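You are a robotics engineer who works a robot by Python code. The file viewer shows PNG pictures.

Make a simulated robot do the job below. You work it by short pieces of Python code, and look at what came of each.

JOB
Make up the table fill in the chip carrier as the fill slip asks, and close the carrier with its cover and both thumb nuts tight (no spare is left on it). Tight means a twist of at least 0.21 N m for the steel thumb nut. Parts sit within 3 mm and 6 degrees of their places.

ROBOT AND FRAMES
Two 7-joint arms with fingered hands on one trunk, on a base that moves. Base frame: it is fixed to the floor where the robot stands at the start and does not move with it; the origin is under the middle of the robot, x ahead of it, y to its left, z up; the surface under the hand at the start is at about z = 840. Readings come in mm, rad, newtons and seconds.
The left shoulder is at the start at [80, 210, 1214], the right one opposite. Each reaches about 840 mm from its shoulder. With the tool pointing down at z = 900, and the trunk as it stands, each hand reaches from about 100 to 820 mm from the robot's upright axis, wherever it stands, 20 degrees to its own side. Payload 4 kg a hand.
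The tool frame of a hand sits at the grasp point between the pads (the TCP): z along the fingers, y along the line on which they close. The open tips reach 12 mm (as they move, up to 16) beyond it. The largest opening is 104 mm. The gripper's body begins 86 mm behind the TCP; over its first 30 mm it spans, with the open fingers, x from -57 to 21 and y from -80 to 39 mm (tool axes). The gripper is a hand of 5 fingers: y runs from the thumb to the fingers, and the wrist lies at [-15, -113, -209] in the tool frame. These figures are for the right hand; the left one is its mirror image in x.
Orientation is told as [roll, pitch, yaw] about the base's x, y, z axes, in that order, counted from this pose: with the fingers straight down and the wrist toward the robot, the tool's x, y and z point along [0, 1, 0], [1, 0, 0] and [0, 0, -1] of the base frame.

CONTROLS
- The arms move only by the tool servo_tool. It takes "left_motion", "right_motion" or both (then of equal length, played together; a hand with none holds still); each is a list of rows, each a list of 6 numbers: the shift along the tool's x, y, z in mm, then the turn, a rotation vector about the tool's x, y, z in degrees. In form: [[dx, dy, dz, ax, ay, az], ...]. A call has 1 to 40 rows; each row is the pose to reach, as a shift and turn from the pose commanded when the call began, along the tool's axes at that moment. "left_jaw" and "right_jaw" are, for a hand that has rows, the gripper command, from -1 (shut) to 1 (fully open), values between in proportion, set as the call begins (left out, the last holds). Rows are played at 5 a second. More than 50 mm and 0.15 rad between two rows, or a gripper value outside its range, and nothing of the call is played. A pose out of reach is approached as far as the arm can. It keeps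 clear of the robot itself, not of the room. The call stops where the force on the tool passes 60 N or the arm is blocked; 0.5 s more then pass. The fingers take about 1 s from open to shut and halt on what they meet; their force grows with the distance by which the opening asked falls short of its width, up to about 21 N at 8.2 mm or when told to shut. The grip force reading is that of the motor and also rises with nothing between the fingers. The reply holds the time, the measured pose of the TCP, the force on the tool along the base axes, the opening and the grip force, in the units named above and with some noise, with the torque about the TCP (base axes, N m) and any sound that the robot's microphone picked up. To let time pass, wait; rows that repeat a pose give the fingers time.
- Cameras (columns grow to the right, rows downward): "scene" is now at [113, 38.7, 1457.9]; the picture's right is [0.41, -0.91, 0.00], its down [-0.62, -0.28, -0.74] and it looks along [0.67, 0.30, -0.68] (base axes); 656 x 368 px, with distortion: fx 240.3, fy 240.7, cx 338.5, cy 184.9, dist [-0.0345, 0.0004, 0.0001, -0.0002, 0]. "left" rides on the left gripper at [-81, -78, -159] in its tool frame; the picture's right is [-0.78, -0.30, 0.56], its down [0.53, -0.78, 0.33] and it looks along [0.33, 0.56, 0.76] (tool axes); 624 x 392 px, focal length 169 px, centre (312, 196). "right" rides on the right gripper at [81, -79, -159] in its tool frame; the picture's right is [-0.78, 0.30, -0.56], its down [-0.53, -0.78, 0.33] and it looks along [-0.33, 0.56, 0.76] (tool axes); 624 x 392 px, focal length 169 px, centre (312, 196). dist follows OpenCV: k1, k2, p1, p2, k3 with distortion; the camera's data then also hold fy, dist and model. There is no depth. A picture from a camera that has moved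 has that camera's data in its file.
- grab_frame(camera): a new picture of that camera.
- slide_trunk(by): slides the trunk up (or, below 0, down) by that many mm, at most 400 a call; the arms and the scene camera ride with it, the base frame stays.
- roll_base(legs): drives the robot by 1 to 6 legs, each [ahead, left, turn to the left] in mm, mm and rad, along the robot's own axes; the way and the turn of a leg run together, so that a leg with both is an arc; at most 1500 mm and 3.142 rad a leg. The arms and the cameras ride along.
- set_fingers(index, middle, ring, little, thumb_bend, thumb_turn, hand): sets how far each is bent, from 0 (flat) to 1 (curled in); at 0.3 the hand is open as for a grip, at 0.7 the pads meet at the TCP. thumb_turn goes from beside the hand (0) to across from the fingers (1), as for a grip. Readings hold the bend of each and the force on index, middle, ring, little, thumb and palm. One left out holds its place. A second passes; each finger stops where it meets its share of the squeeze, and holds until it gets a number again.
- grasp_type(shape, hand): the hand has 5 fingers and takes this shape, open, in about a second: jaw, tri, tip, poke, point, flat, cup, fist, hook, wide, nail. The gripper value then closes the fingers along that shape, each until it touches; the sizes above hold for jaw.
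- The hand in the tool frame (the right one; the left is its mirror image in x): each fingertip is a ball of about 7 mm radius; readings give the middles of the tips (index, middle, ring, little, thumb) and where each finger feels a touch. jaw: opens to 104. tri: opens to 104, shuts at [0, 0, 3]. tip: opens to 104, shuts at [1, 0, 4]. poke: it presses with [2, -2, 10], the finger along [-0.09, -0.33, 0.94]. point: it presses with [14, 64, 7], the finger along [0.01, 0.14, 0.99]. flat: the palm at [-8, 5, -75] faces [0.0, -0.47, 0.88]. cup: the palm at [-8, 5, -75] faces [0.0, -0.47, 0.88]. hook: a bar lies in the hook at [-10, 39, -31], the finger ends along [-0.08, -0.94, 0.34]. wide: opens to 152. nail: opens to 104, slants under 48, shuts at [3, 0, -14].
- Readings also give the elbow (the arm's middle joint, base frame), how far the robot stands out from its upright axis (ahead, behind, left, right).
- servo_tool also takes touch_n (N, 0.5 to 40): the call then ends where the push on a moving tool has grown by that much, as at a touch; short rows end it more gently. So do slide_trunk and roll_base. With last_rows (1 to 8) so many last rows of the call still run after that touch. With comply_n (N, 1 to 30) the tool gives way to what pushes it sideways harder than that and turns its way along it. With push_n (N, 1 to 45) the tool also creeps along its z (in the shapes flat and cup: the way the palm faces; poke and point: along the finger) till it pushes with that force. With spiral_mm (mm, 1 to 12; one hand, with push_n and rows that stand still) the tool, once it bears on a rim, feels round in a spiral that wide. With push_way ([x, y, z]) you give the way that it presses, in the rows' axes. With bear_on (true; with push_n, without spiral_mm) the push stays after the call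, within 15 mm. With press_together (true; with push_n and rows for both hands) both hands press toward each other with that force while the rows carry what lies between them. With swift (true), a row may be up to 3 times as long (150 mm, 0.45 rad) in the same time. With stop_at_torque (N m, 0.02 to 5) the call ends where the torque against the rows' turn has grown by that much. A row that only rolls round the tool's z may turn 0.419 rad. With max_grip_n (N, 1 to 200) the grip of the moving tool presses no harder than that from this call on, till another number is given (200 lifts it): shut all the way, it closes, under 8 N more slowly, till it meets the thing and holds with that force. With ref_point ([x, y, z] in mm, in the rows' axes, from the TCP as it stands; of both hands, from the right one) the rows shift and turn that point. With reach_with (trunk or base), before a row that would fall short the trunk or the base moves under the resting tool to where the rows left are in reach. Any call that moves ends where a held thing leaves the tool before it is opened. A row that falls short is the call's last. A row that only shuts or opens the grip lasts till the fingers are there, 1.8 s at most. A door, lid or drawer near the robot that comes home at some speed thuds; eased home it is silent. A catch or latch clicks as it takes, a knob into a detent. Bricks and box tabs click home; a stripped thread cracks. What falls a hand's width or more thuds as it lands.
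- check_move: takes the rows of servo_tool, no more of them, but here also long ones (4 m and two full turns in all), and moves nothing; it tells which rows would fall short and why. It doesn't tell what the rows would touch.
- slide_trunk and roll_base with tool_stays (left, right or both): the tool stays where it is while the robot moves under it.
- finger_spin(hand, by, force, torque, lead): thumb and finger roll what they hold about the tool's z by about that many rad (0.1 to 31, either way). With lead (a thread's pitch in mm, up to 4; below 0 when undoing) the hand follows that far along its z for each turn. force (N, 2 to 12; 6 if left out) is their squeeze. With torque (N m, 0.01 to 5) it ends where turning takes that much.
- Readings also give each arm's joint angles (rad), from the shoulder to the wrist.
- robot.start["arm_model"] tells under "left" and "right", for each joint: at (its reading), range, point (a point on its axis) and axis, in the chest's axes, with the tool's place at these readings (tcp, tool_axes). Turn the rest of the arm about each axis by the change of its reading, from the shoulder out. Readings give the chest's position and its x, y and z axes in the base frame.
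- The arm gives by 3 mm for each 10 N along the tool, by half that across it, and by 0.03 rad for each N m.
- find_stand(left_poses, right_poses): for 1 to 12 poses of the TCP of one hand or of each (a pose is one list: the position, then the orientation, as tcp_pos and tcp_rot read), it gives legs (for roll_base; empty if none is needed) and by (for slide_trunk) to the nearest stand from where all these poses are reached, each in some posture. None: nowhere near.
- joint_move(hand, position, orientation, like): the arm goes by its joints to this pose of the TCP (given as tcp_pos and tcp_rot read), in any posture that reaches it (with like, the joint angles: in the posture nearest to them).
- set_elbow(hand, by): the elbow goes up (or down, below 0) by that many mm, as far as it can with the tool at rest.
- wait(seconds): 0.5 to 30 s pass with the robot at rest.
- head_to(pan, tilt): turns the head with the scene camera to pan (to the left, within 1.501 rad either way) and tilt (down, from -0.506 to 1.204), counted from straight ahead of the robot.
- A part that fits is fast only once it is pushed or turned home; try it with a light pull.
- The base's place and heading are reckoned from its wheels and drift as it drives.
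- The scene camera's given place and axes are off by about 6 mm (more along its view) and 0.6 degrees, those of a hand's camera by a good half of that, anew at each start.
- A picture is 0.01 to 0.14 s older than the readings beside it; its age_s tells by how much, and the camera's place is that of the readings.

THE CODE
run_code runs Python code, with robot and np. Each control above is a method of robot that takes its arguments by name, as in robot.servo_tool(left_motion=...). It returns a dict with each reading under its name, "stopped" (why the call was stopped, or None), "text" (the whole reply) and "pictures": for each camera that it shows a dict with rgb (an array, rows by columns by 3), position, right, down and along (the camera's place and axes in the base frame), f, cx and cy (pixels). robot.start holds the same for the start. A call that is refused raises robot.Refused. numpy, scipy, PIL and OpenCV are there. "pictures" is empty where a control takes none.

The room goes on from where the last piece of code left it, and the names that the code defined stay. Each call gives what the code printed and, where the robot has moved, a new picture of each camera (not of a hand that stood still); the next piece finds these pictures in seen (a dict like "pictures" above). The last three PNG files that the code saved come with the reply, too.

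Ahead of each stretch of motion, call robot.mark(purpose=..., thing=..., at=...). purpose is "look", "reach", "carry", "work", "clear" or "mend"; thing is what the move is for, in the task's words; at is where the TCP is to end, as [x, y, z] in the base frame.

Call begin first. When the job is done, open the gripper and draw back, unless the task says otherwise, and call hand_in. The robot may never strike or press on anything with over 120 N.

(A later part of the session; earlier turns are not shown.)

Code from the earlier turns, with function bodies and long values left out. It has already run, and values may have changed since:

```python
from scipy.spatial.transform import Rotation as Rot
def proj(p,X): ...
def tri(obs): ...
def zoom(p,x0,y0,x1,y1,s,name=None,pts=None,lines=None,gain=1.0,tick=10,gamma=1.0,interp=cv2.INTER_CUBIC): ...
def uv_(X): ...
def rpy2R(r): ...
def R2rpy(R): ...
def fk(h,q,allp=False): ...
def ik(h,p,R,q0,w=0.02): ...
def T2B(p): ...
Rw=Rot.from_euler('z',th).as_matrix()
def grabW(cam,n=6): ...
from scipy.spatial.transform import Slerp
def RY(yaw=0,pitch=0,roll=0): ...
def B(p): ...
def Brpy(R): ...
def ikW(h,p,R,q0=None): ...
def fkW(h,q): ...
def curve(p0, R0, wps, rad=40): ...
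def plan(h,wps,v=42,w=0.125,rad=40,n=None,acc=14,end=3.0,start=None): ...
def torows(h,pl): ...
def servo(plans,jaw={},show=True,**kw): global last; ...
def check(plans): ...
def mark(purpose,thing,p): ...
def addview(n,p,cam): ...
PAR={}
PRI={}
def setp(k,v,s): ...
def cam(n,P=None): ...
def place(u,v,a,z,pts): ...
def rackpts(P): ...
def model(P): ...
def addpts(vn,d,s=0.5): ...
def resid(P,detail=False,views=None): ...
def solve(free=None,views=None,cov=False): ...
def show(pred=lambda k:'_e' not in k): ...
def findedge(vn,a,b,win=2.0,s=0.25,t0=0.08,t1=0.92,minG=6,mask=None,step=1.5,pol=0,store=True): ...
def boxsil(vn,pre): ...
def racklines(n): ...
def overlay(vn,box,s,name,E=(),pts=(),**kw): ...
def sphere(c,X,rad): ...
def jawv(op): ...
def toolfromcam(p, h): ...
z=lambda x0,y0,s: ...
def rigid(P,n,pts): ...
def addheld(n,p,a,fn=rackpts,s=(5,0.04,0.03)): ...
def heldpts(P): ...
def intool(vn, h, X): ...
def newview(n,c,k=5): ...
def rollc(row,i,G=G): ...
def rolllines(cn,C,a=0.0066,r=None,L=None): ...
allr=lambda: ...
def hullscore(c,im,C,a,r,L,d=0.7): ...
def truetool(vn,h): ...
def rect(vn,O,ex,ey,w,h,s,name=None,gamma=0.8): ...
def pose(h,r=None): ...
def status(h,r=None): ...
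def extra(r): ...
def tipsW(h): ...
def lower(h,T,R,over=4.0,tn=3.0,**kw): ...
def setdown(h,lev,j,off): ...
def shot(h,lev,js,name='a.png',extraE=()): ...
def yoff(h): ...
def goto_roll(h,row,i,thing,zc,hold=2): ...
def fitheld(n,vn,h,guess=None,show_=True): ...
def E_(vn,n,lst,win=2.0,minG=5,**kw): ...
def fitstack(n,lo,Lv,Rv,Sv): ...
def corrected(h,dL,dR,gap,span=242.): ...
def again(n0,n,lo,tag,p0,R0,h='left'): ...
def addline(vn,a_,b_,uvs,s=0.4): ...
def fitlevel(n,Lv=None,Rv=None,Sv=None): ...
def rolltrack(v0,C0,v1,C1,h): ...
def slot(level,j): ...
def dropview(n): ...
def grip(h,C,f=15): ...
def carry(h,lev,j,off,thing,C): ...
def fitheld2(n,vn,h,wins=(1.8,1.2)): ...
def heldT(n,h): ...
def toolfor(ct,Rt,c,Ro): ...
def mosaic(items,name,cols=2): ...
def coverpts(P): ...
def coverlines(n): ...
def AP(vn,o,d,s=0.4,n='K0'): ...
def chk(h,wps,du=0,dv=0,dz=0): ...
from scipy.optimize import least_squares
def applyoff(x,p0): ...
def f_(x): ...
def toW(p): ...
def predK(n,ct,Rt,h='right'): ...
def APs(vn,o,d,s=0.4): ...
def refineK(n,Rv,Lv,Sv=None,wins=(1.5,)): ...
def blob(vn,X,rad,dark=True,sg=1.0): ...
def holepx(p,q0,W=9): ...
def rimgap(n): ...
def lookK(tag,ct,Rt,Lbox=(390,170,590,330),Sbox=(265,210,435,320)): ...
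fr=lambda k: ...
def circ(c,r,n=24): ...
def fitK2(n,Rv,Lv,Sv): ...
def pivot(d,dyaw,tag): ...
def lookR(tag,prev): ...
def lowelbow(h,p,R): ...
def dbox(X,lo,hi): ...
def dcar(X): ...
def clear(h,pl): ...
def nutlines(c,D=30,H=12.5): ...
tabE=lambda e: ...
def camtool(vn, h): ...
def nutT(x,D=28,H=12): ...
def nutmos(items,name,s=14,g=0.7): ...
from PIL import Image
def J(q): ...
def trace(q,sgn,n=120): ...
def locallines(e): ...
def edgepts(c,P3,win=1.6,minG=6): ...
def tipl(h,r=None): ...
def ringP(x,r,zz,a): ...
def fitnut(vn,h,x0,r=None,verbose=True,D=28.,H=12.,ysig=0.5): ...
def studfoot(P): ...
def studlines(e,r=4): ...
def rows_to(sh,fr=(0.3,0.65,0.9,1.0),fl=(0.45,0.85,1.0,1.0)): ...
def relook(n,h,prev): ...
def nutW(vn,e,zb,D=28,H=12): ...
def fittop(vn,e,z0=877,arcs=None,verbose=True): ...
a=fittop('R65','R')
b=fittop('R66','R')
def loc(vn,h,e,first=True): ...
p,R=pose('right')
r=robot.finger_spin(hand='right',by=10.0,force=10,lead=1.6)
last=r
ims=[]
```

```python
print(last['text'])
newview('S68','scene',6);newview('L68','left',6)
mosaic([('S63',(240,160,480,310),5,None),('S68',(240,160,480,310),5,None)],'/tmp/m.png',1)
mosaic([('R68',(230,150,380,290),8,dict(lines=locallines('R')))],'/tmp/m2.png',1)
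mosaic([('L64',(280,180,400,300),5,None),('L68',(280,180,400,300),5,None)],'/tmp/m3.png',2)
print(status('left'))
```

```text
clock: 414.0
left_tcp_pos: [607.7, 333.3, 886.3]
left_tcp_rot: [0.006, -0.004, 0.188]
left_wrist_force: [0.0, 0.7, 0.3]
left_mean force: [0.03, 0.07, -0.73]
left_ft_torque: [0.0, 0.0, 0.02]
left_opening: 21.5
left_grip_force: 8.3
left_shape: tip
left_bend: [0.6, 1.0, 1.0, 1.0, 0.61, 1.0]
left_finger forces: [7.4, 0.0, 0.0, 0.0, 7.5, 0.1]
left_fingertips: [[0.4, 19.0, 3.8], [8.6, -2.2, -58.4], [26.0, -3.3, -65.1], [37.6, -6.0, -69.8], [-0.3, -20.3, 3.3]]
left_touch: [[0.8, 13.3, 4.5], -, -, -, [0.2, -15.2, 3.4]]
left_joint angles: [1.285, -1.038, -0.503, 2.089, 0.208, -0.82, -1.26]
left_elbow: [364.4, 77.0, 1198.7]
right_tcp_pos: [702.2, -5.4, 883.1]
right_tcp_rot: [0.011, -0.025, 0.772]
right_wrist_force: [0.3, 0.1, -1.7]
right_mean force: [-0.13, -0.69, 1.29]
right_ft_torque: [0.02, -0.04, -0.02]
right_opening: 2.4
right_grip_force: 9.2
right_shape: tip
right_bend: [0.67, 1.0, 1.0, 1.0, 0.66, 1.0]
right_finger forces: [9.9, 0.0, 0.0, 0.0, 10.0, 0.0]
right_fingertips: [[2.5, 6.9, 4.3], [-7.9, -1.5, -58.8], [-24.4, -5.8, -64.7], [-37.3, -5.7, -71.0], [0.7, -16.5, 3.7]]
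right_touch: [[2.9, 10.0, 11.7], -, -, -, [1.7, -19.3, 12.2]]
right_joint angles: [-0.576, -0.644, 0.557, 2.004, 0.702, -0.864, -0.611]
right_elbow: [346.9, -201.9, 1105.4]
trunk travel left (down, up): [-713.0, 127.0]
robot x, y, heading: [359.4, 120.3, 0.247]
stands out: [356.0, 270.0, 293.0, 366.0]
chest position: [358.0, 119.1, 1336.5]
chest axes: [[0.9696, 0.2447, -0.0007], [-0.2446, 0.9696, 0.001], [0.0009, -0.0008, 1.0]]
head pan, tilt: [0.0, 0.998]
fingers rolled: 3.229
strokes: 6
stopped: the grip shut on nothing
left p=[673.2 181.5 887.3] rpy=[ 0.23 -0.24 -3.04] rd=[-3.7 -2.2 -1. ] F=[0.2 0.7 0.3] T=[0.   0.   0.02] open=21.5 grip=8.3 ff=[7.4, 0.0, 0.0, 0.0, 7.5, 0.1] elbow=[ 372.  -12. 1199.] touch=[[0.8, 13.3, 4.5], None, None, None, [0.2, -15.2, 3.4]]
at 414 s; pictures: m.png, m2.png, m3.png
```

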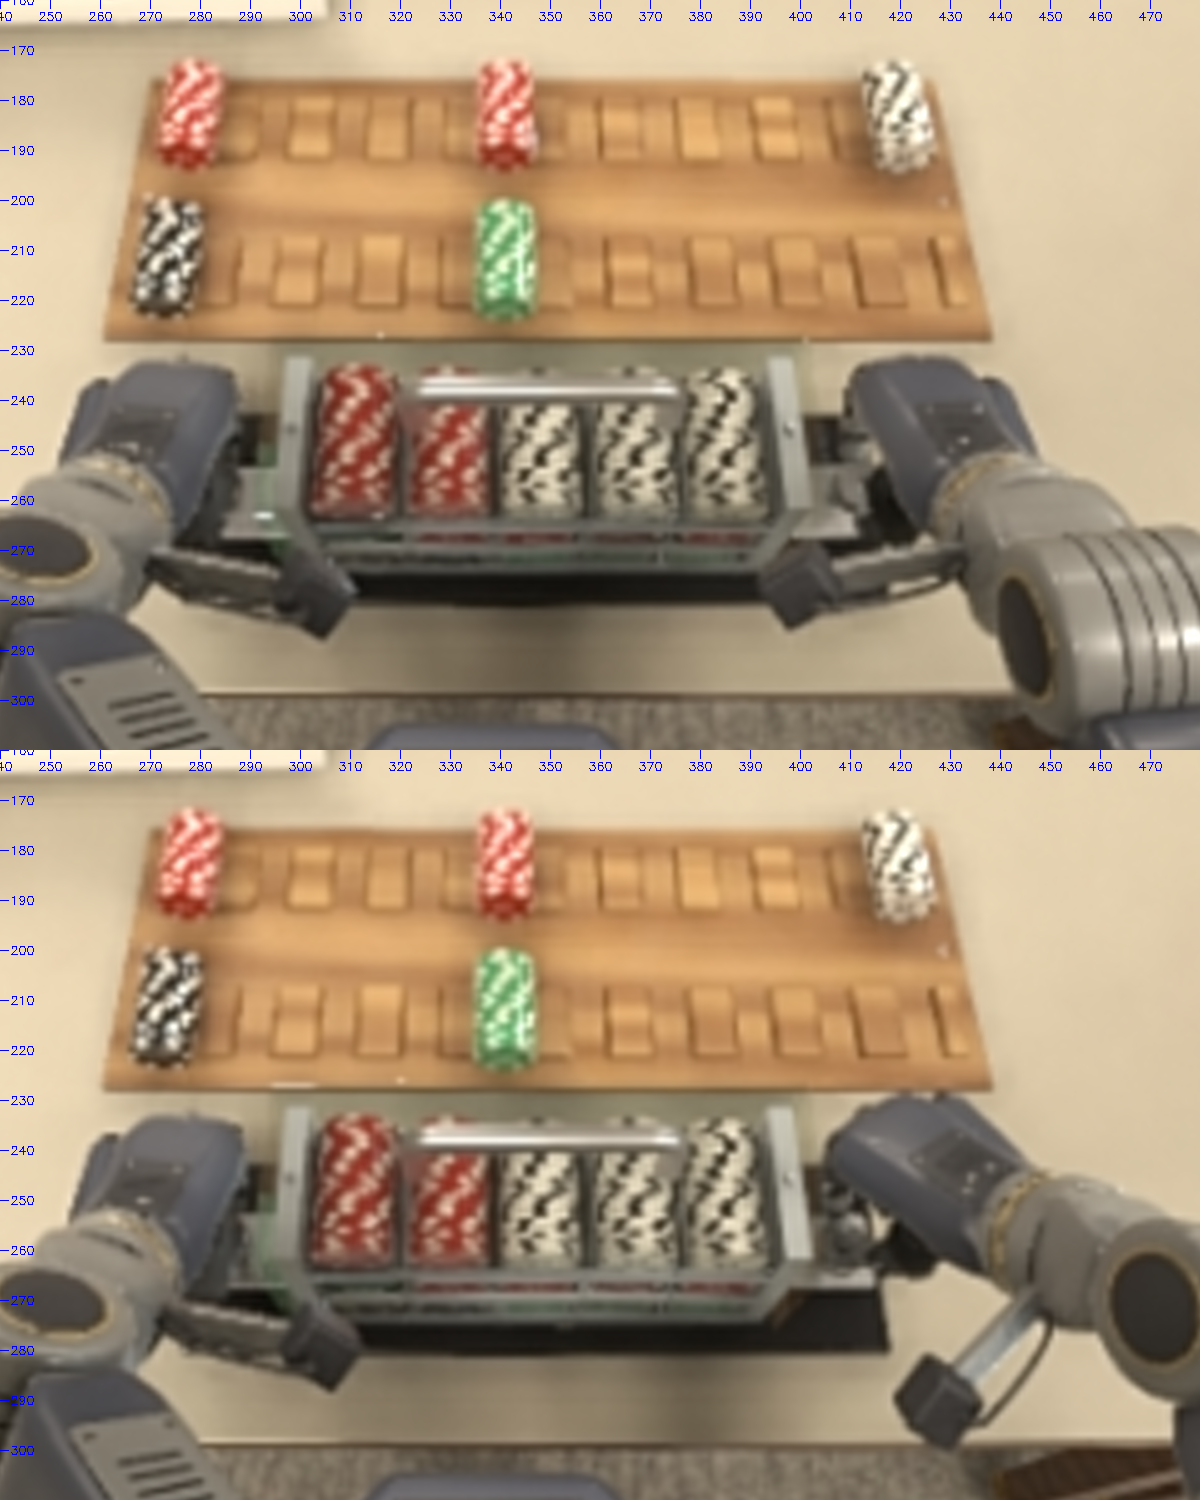

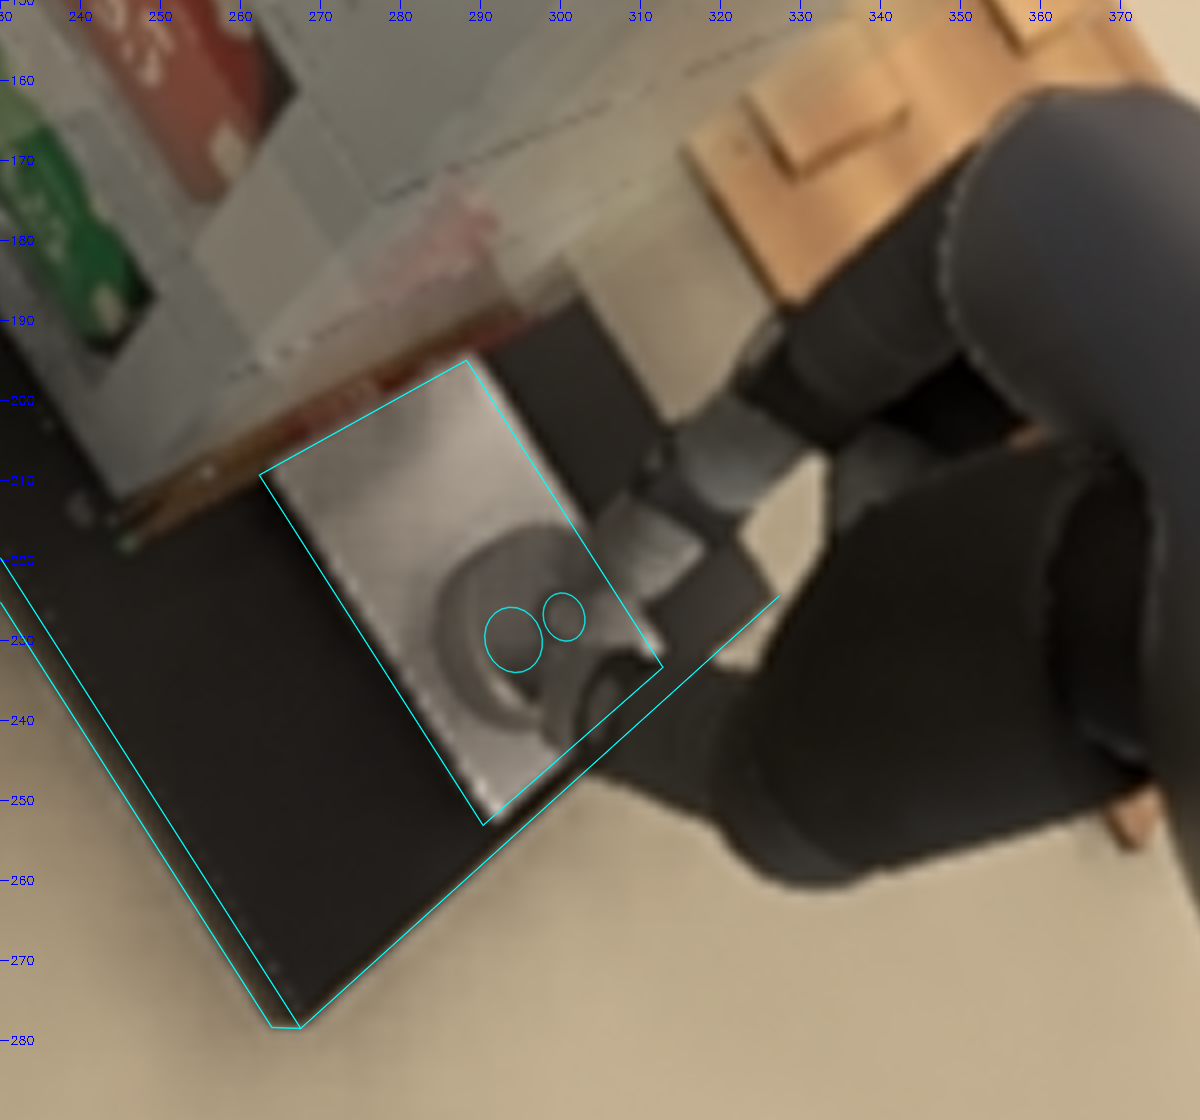

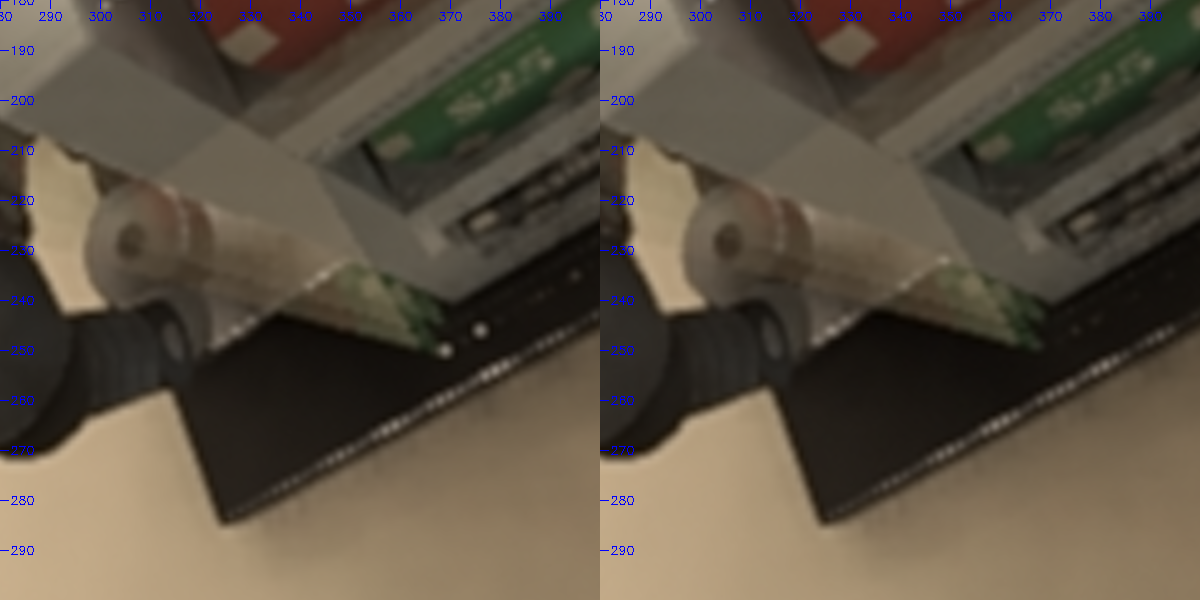

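```python
M=model(PAR);t,Rt=truetool('R68','right');p,R=pose('right');d=p-t
Rg=RY(12);pg=np.r_[M['b.studR'][:2],871.0]-Rg@np.array([-1.0,-1.0,0])+d
print(pg,jawv(38))
def blend(a,b,Ra,Rb,f,g): return (a+(b-a)*np.array([f,f,g]),Slerp([0,1],Rot.from_matrix([Ra,Rb]))(min(1,f*1.25)).as_matrix())
up=p+[0,0,1.5]
pl=[(p+[0,0,0.5],R),(up,R)]+[blend(up,pg,R,Rg,f,g) for f,g in((0.15,0),(0.38,0),(0.62,0.03),(0.85,0.12),(1,0.35),(1,0.62),(1,0.85),(1,1))]
print(clear('right',pl).round(0)[[0,3,5,9]])
mark('mend','right thumb nut',pg)
r=servo({'right':pl},jaw={'right':jawv(38)})
relook(69,'right','R68');x=fittop('R69','R',871)
mosaic([('R69',(280,200,335,255),11,None),('R69',(280,200,335,255),11,dict(lines=nutW('R69','R',x[2]-12)+studlines('R')[1:]+locallines('R')[:6]))],'/tmp/m.png')
print(r['right_fingertips'])
```

```text
[ 675.77 -167.17  871.45] -0.2692307692307693
[[262. 253. 106.  98.   0.  38. 290.]
 [287. 271.  99.  89.   3.  34. 278.]
 [312. 287.  89.  79.   8.  28. 271.]
 [313. 288.  82.  72.   7.  23. 280.]]
t 417.1 rows 10 stopped None 
  right p=[ 676.3 -165.6  871.3] rpy=[ 0.08  0.2  12.06] rd=[-4.6 -1.1 -0.4] F=[-0.1  0.  -0.5] T=[-0.01  0.02  0.01] open=38.2 grip=0.1 ff=[0.0, 0.0, 0.0, 0.1, 0.1, 0.0] elbow=[ 267. -229. 1113.] touch=None
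   ('b.FRt', 'b.NRt') [0.32 0.06 8.  ]
   ('b.NRt', 'b.FRt') [0.16 0.23 6.  ]
   ('b.NRb', 'b.NLb') [ 0.09  0.26 59.  ]
R69 true tool [ 674.94 -166.67  871.38] [ 0.06  0.24 11.96]
right stud top in tool [-1.1  -0.72 -2.39] shift [  0.3    1.48 -15.89]
R69 nut top z 874.89 xy off [-0.02  0.6 ]
[[0.3, 26.3, 3.5], [-8.2, -3.6, -48.0], [-24.9, -6.9, -55.3], [-36.8, -7.9, -62.3], [0.6, -26.6, 2.5]]
at 417 s; pictures: scene, right, m.png
```

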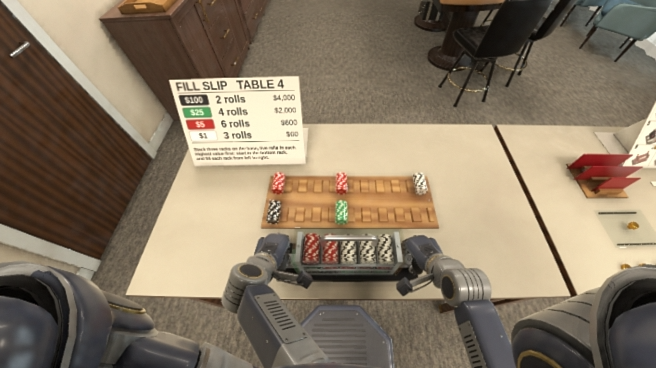

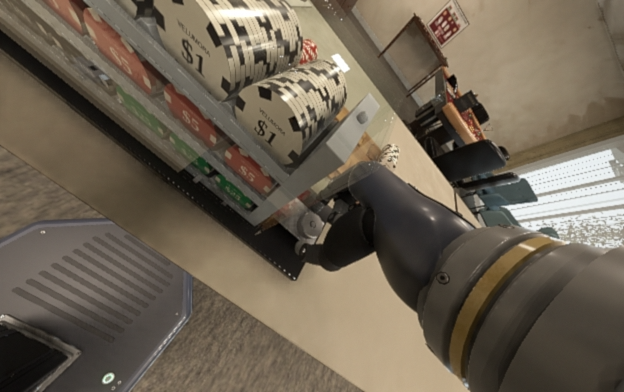

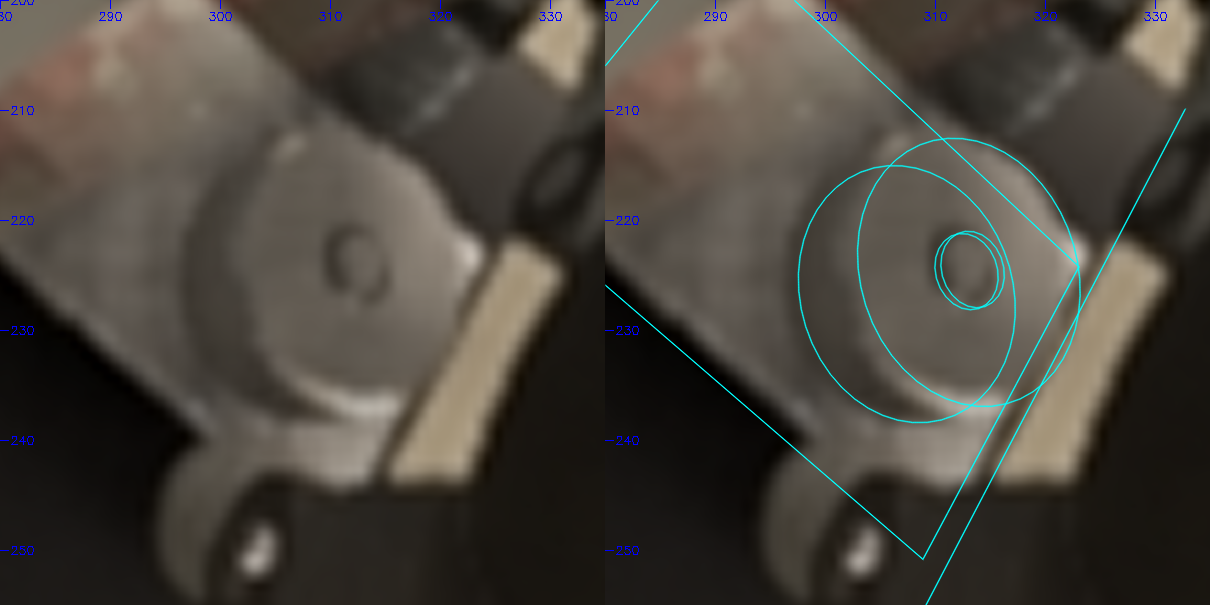

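```python
p,R=pose('right');mark('work','right thumb nut',p)
r=robot.servo_tool(right_motion=[[0,0,0.4,0,0,0]],right_jaw=-1,max_grip_n=14);last=r
print(r['clock'],r['stopped'],extra(r));print(status('right'));print(r['right_fingertips'])
if r['right_opening']>15:
    rows=[[0,0,0,0,0,2.0*(i+1)] for i in range(12)]
    r=robot.servo_tool(right_motion=rows,ref_point=[-1.1,-0.7,0],stop_at_torque=0.27);last=r
    print(r['clock'],r['stopped'],extra(r));print(status('right'));print(r['right_fingertips'])
    g=robot.grab_frame(camera='right');print([k for k in g])
```

```text
418.6 None 
right p=[ 675.8 -166.3  871.6] rpy=[ 0.14  0.05 12.07] rd=[-2.8  0.6 -0.2] F=[2.4 1.7 1. ] T=[ 0.   -0.04 -0.01] open=22.8 grip=14.2 ff=[13.8, 0.0, 0.1, 0.0, 11.9, 0.1] elbow=[ 267. -229. 1113.] touch=[[-0.7, 15.0, 3.6], None, None, None, [-1.0, -13.6, 3.1]]
[[1.2, 19.2, 4.1], [-8.2, -3.2, -53.1], [-25.4, -7.3, -59.7], [-36.0, -8.1, -66.3], [-0.6, -19.6, 2.9]]
422.2 stopped in row 11 (right hand): the torque grew by the amount asked; the commanded pose is now the measured one 
right p=[ 677.  -166.3  870.8] rpy=[ 0.08 -0.09 -7.21] rd=[-3.8 -0.8  0.4] F=[ 2.2 -0.6 -0.5] T=[ 0.02 -0.06  0.26] open=21.1 grip=13.8 ff=[16.4, 0.1, 0.0, 0.0, 14.1, 0.0] elbow=[ 258. -170. 1109.] touch=[[-1.3, 14.9, 3.5], None, None, None, [0.3, -15.1, 2.8]]
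[[-0.1, 17.8, 4.0], [-8.6, -2.3, -58.7], [-25.0, -4.1, -66.0], [-36.5, -6.5, -70.8], [-1.3, -20.6, 3.7]]
['stopped', 'text', 'taken', 'pictures']
at 422 s; pictures: scene, right
```

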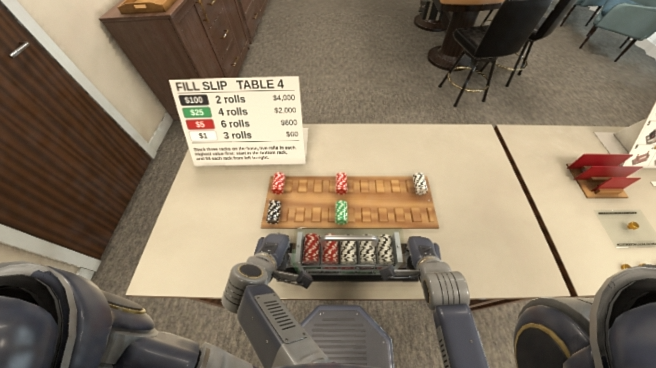

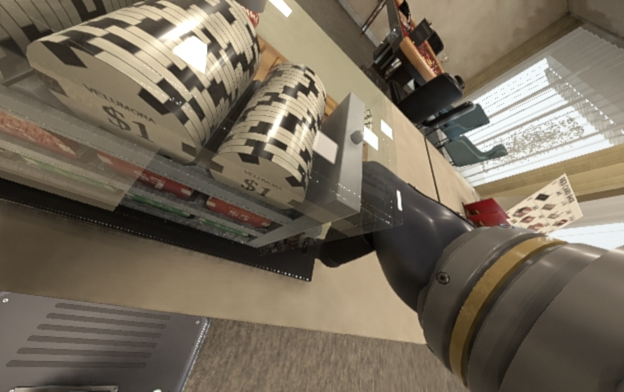

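```python
Ts=[];Fs=[]
for i in range(4):
    r=robot.wait(seconds=0.5);last=r
    Ts.append(Rw.T@np.array(r['right_ft_torque']));Fs.append(r['right_finger forces'])
print(r['text'])
print(np.round(Ts,2),np.mean(Ts,0).round(3),np.mean(Fs,0).round(1))
print(status('right'))
p,R=pose('right');print(clear('right',[(p,RY(-7)),(p,RY(-10)),(p,RY(-12))]).round(0))
```

```text
clock: 424.3
left_tcp_pos: [607.8, 333.9, 886.0]
left_tcp_rot: [0.005, -0.002, 0.187]
left_wrist_force: [0.1, 0.2, 0.0]
left_mean force: [0.02, -0.22, -0.31]
left_ft_torque: [-0.01, 0.02, 0.02]
left_opening: 21.5
left_grip_force: 7.3
left_shape: tip
left_bend: [0.6, 1.0, 1.0, 1.0, 0.61, 1.0]
left_finger forces: [7.4, 0.0, 0.1, 0.1, 7.5, 0.1]
left_fingertips: [[0.4, 19.0, 3.8], [8.6, -2.2, -58.4], [26.0, -3.3, -65.1], [37.6, -6.0, -69.8], [-0.3, -20.3, 3.3]]
left_touch: [[0.6, 14.7, 3.9], -, -, -, [0.8, -14.9, 2.8]]
left_joint angles: [1.285, -1.038, -0.503, 2.089, 0.208, -0.82, -1.26]
left_elbow: [364.4, 77.0, 1198.7]
right_tcp_pos: [694.2, 0.2, 871.6]
right_tcp_rot: [0.004, -0.002, 0.11]
right_wrist_force: [1.9, 2.5, 0.7]
right_mean force: [2.29, 1.48, -0.22]
right_ft_torque: [0.04, -0.02, 0.06]
right_opening: 20.4
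right_grip_force: 14.0
right_shape: tip
right_bend: [0.6, 1.0, 1.0, 1.0, 0.62, 0.98]
right_finger forces: [13.2, 0.1, 0.0, 0.0, 10.4, 0.1]
right_fingertips: [[0.1, 17.4, 3.7], [-8.6, -2.3, -58.7], [-25.0, -4.1, -66.0], [-36.5, -6.5, -70.8], [5.7, -16.4, 1.4]]
right_touch: [[-0.8, 14.5, 4.0], -, -, -, [4.2, -12.1, 1.6]]
right_joint angles: [0.056, -0.651, -0.072, 2.053, -0.166, -0.759, 0.208]
right_elbow: [290.9, -101.5, 1111.2]
trunk travel left (down, up): [-713.0, 127.0]
robot x, y, heading: [359.4, 120.4, 0.247]
stands out: [342.0, 270.0, 294.0, 279.0]
chest position: [357.6, 120.7, 1337.9]
chest axes: [[0.9696, 0.2448, -0.001], [-0.2448, 0.9696, 0.0004], [0.0011, -0.0001, 1.0]]
head pan, tilt: [0.0, 0.998]
[[ 0.02 -0.07  0.22]
 [ 0.   -0.04  0.24]
 [-0.   -0.01  0.16]
 [ 0.03 -0.03  0.06]] [ 0.01 -0.04  0.17] [14.3  0.   0.   0.  11.6  0. ]
right p=[ 677.5 -165.   871.9] rpy=[ 0.29 -0.13 -7.51] rd=[-3.1  0.2 -0.3] F=[2.4 2.  0.7] T=[ 0.03 -0.03  0.06] open=20.4 grip=14.0 ff=[13.2, 0.1, 0.0, 0.0, 10.4, 0.1] elbow=[ 258. -168. 1111.] touch=[[-0.8, 14.5, 4.0], None, None, None, [4.2, -12.1, 1.6]]
[[332. 298.  66.  56.   8.   3. 278.]
 [331. 298.  64.  54.   6.   1. 279.]
 [330. 298.  63.  53.   5.  -1. 279.]]
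at 424 s; pictures: scene
```

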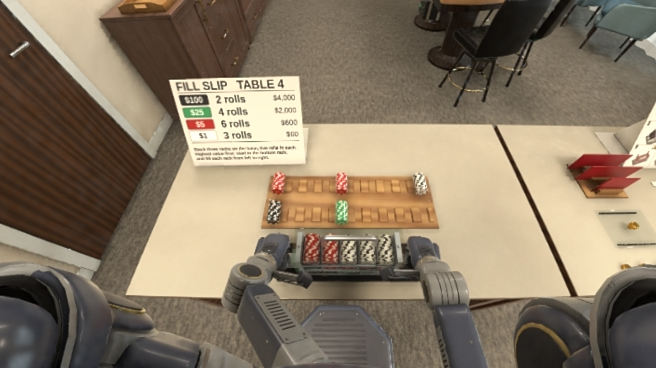

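```python
p,R=pose('right');mark('work','right thumb nut',p)
cen=[-1.0,0.3,0]
rows=[[0,0,0,0,0,0],[0,0,0,0,0,0]]+[[0,0.5*f,0.8*f,0,0,-19*f] for f in(0.2,0.55,0.85,1.0)]
r=robot.servo_tool(right_motion=rows,right_jaw=jawv(34),ref_point=cen);last=r
print(r['clock'],r['stopped'],extra(r));print(status('right'));print(r['right_fingertips'])
s=relook(70,'right','R69')
mosaic([('R69',(280,200,335,255),11,None),('R70',(280,200,335,255),11,None)],'/tmp/m.png')
```

```text
426.7 None 
right p=[ 678.1 -164.6  872.3] rpy=[ 0.36 -0.44 11.46] rd=[-4.4 -0.5 -1.4] F=[-0.2 -0.3  0. ] T=[-0.02  0.03  0.04] open=33.3 grip=0.0 ff=[0.0, 0.1, 0.1, 0.0, 0.0, 0.0] elbow=[ 264. -224. 1109.] touch=None
[[-1.0, 25.6, 3.3], [-9.1, -4.4, -48.1], [-24.7, -7.1, -55.0], [-37.2, -7.3, -61.8], [1.8, -25.4, 3.6]]
   ('b.FRt', 'b.NRt') [0.01 0.09 8.  ]
   ('b.NRt', 'b.FRt') [-0.16  0.67  8.  ]
   ('b.NRb', 'b.NLb') [ 0.    0.25 59.  ]
R70 true tool [ 676.79 -165.76  872.44] [ 0.34 -0.41 11.33]
right stud top in tool [-1.62 -2.68 -1.36] shift [ -0.22  -0.48 -14.86]
at 427 s; pictures: scene, right, m.png
```

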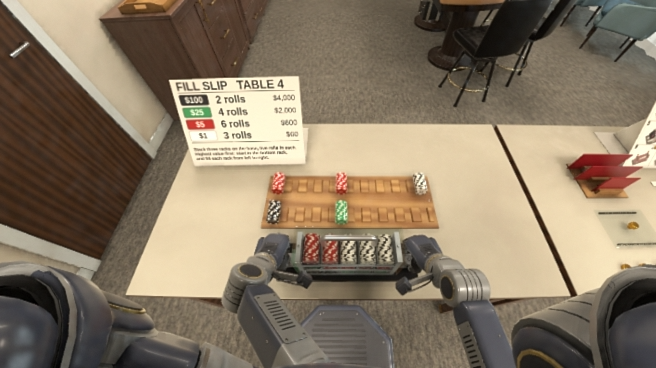

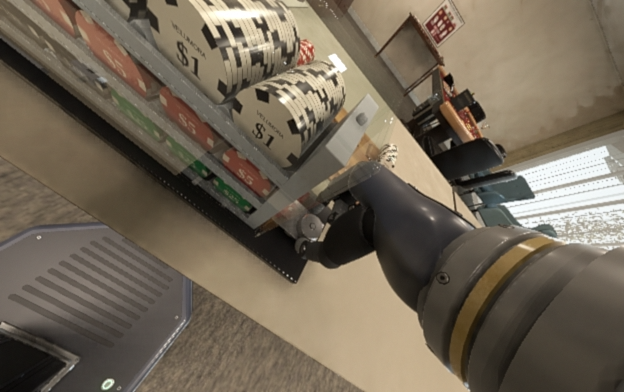

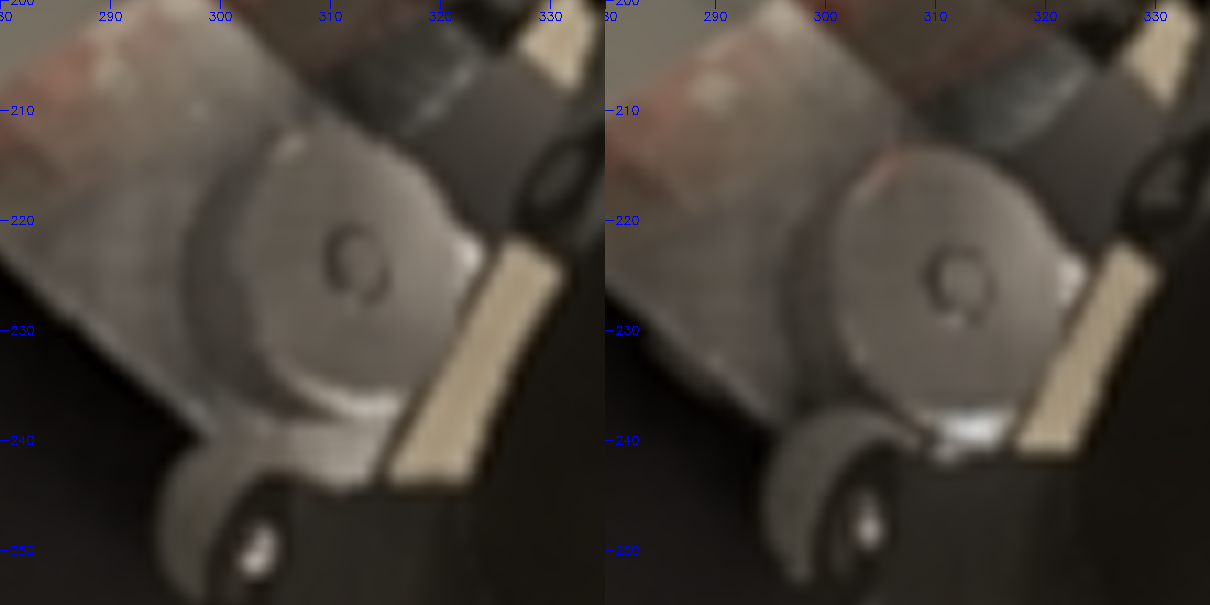

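```python
p,R=pose('right');mark('work','right thumb nut',p)
r=robot.servo_tool(right_motion=[[-1.5,-0.5,1.3,0,0,0]]*4,right_jaw=-1,max_grip_n=200);last=r
print(r['clock'],r['stopped'],extra(r));print(status('right'));print(r['right_fingertips'])
if r['right_opening']>15:
    rows=[[0,0,0,0,0,a] for a in(2.5,5,7.5,10,12,14,15.5,17,18.5,20,21)]
    r=robot.servo_tool(right_motion=rows,ref_point=[-0.2,-1.5,0],stop_at_torque=0.32);last=r
    print(r['clock'],r['stopped'],extra(r));print(status('right'));print(r['right_fingertips'])
```

```text
427.9 None 
right p=[ 677.2 -167.4  870.6] rpy=[ 0.32 -0.31 11.22] rd=[-4.1 -1.5 -1. ] F=[-1.5 -0.2  0.2] T=[-0.   -0.01 -0.04] open=23.5 grip=21.3 ff=[20.2, 0.0, 0.1, 0.0, 21.0, 0.0] elbow=[ 266. -229. 1114.] touch=[[1.2, 16.1, 4.4], None, None, None, [0.1, -13.7, 2.4]]
[[0.7, 19.3, 3.9], [-8.6, -4.1, -53.0], [-25.8, -7.1, -59.8], [-36.2, -7.7, -65.5], [0.4, -18.8, 3.3]]
430.8 None 
right p=[ 684.8 -162.2  872.5] rpy=[ 0.57 -0.79 -9.1 ] rd=[-3.5  0.8 -2.4] F=[12.6 11.1  0.1] T=[ 0.02 -0.04  0.05] open=9.2 grip=20.5 ff=[27.7, 0.1, 0.1, 0.0, 0.0, 0.1] elbow=[ 261. -160. 1112.] touch=[[1.1, 7.6, 2.5], None, None, None, None]
[[0.3, 9.5, 3.0], [-9.0, -2.3, -57.8], [-24.9, -5.2, -66.4], [-36.8, -4.7, -71.5], [10.0, 6.4, -3.8]]
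at 431 s; pictures: scene, right
```

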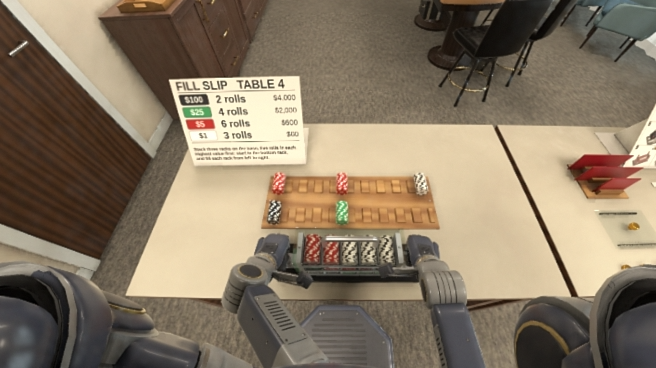

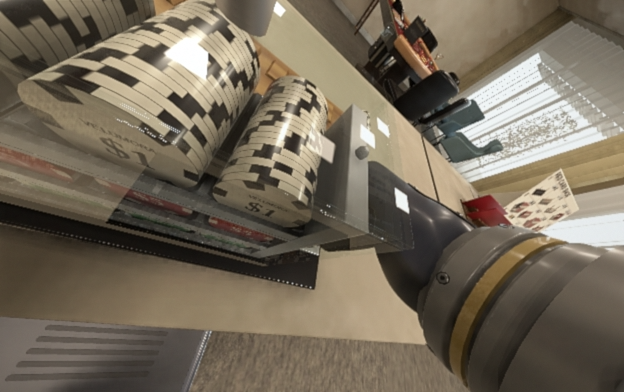

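```python
p,R=pose('right');mark('mend','right thumb nut',p+[0,0,9])
r=robot.servo_tool(right_motion=[[0,0,0,0,0,0],[0,0,-2,0,0,0],[0,0,-6,0,0,0],[0,0,-10,0,0,0]],right_jaw=-1,max_grip_n=2);last=r
print(r['clock'],r['stopped'],extra(r));print(status('right'));print(r['right_fingertips'],r['right_bend'])
newview('S71','scene',6);newview('L71','left',6)
s=relook(71,'right','R70')
mosaic([('S68',(240,160,480,310),5,None),('S71',(240,160,480,310),5,None)],'/tmp/m.png',1)
mosaic([('R71',(230,180,380,300),5,dict(lines=locallines('R'))),('L71',(280,180,430,300),5,None)],'/tmp/m2.png',2)
```

```text
432.2 stopped in row 4 (right hand): the held thing left the tool; the commanded pose is now the measured one 
right p=[ 678.  -168.8  880.8] rpy=[ 0.18 -0.68 -9.67] rd=[-1.5  0.3  1.4] F=[1.4 0.1 2.5] T=[ 0.01 -0.02 -0.03] open=8.3 grip=2.8 ff=[1.7, 0.0, 0.1, 0.0, 1.2, 0.1] elbow=[ 258. -160. 1110.] touch=[[-0.2, 12.0, 11.2], None, None, None, [3.7, -8.8, 10.9]]
[[1.0, 10.6, 3.7], [-7.9, -3.2, -53.1], [-25.4, -5.3, -60.6], [-36.1, -7.1, -66.5], [0.1, -6.8, 2.6]] [0.67, 0.97, 0.99, 1.0, 0.67, 1.0]
   ('b.FRt', 'b.NRt') [0.01 0.1  8.  ]
   ('b.NRb', 'b.NLb') [ 0.02  0.68 27.  ]
R71 true tool [ 676.83 -169.52  881.03] [ 0.17 -0.68 -9.83]
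right stud top in tool [ 1.18 -2.69  7.23] shift [ 2.58 -0.49 -6.27]
at 432 s; pictures: scene, right, m.png, m2.png
```

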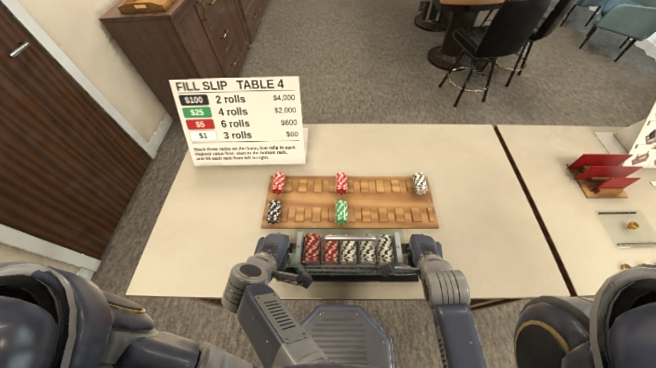

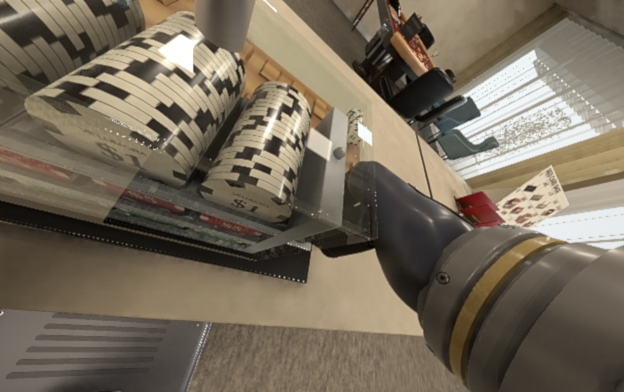

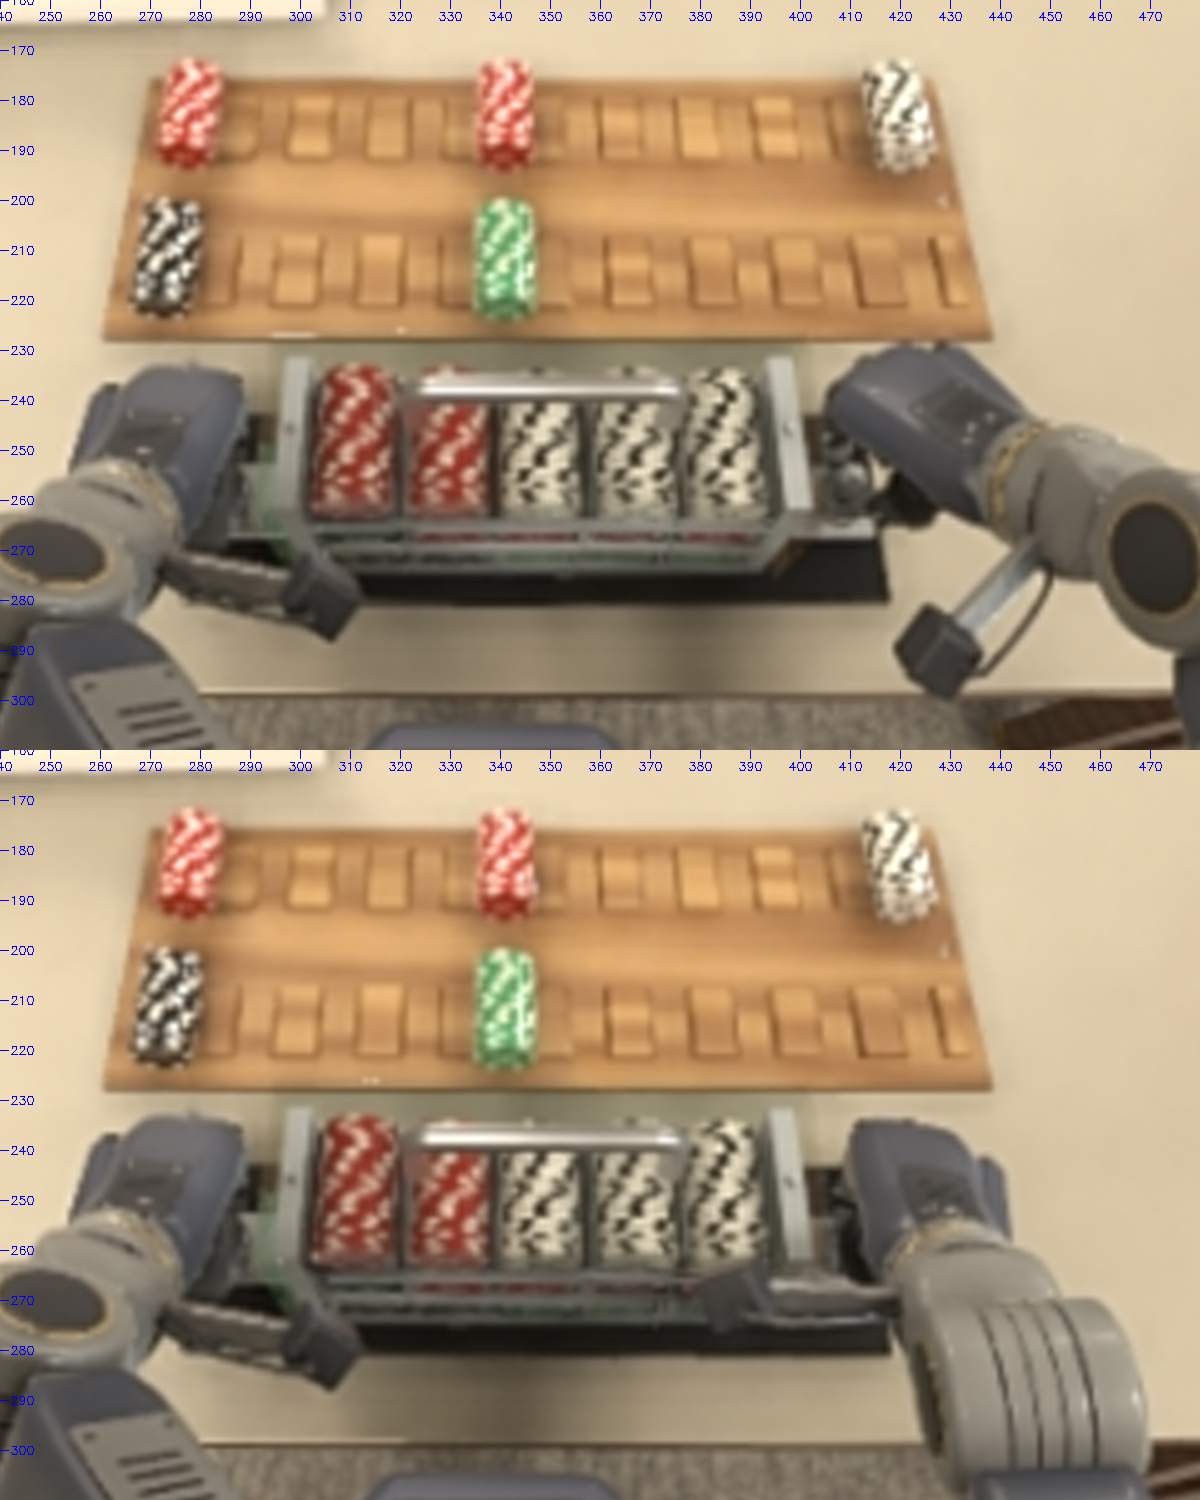

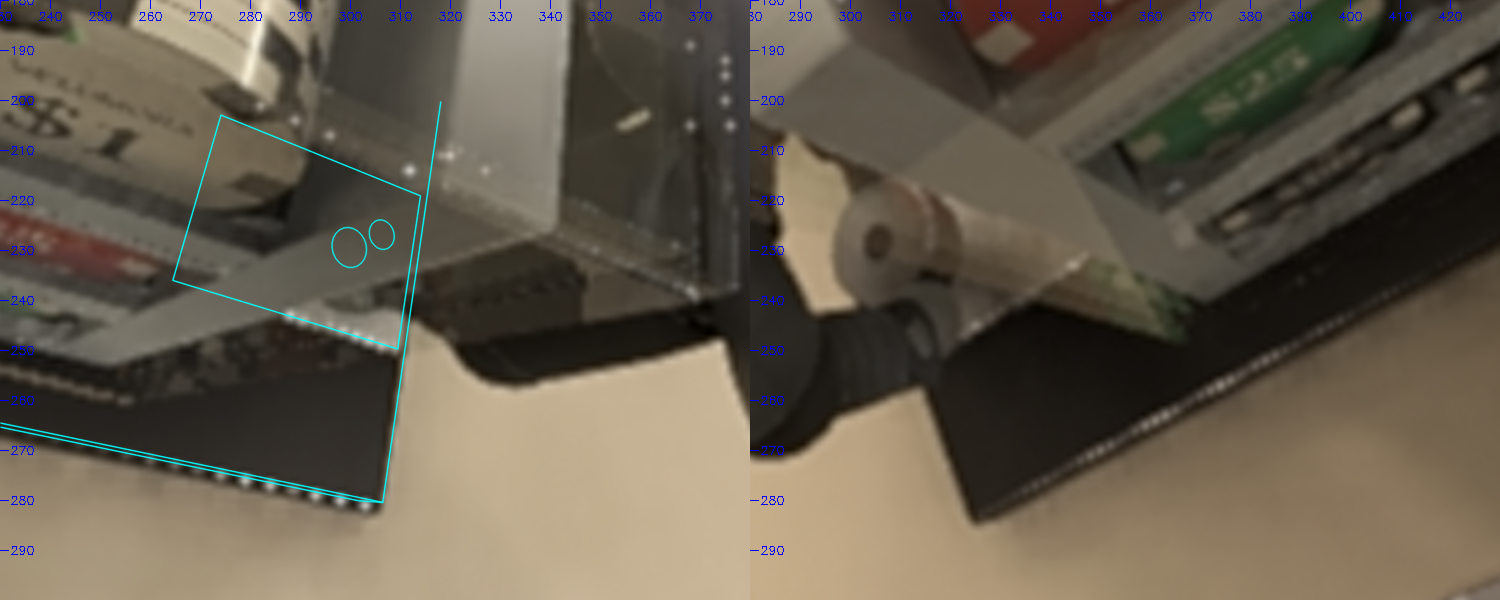

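```python
for i in range(3): PRI[f'R71_e{i}']=(PRI[f'R71_e{i}'][0],1.2)
APs('R71',(230,180,5),{'b.NRt':(379,513)},0.4)
loc('R71','right','R',False)
M=model(PAR);t,Rt=truetool('R71','right');p,R=pose('right');d=p-t
Rg=RY(11);pg=np.r_[M['b.studR'][:2],870.7]-Rg@np.array([-0.8,-1.6,0])+d
up=p+[0,0,2]
pl=[(p+[0,0,1.5],R),(up,R)]+[blend(up,pg,R,Rg,f,g) for f,g in((0.15,0),(0.4,0.05),(0.65,0.2),(0.85,0.45),(1,0.7),(1,0.9),(1,1))]
print(pg,t);mark('mend','right thumb nut',pg)
r=servo({'right':pl},jaw={'right':jawv(36)},max_grip_n=15)
s=relook(72,'right','R70')
mosaic([('R70',(280,200,335,255),11,None),('R72',(280,200,335,255),11,None)],'/tmp/m.png')
print(r['right_fingertips'])
```

```text
('b.NRt',) [ 0.57 -2.14]
   ('b.FRt', 'b.NRt') [-0.04  0.07  8.  ]
   ('b.NRb', 'b.NLb') [ 0.15  0.71 20.  ]
R71 true tool [ 676.93 -169.55  881.08] [ 0.16 -0.66 -9.8 ]
[ 676.99 -166.03  870.42] [ 676.93 -169.55  881.08]
t 434.5 rows 9 stopped None 
  right p=[ 677.6 -166.5  870.8] rpy=[-0.06  0.11 10.97] rd=[-2.5  0.7 -1.2] F=[-0.   0.8  0.7] T=[ 0.04 -0.03  0.  ] open=36.1 grip=0.2 ff=[0.1, 0.0, 0.0, 0.0, 0.0, 0.1] elbow=[ 266. -218. 1109.] touch=None
   ('b.FRt', 'b.NRt') [-0.09  0.01  9.  ]
   ('b.NRt', 'b.FRt') [0.08 0.55 8.  ]
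   ('b.NRb', 'b.NLb') [-0.12  0.17 58.  ]
R72 true tool [ 677.68 -165.85  870.46] [-0.01  0.08 10.88]
right stud top in tool [-1.4  -3.54 -3.31] shift [  0.    -1.34 -16.81]
[[-0.3, 24.7, 4.1], [-7.9, -4.8, -47.0], [-24.7, -6.3, -56.2], [-36.5, -8.7, -62.2], [0.1, -26.5, 2.8]]
at 435 s; pictures: scene, right, m.png
```

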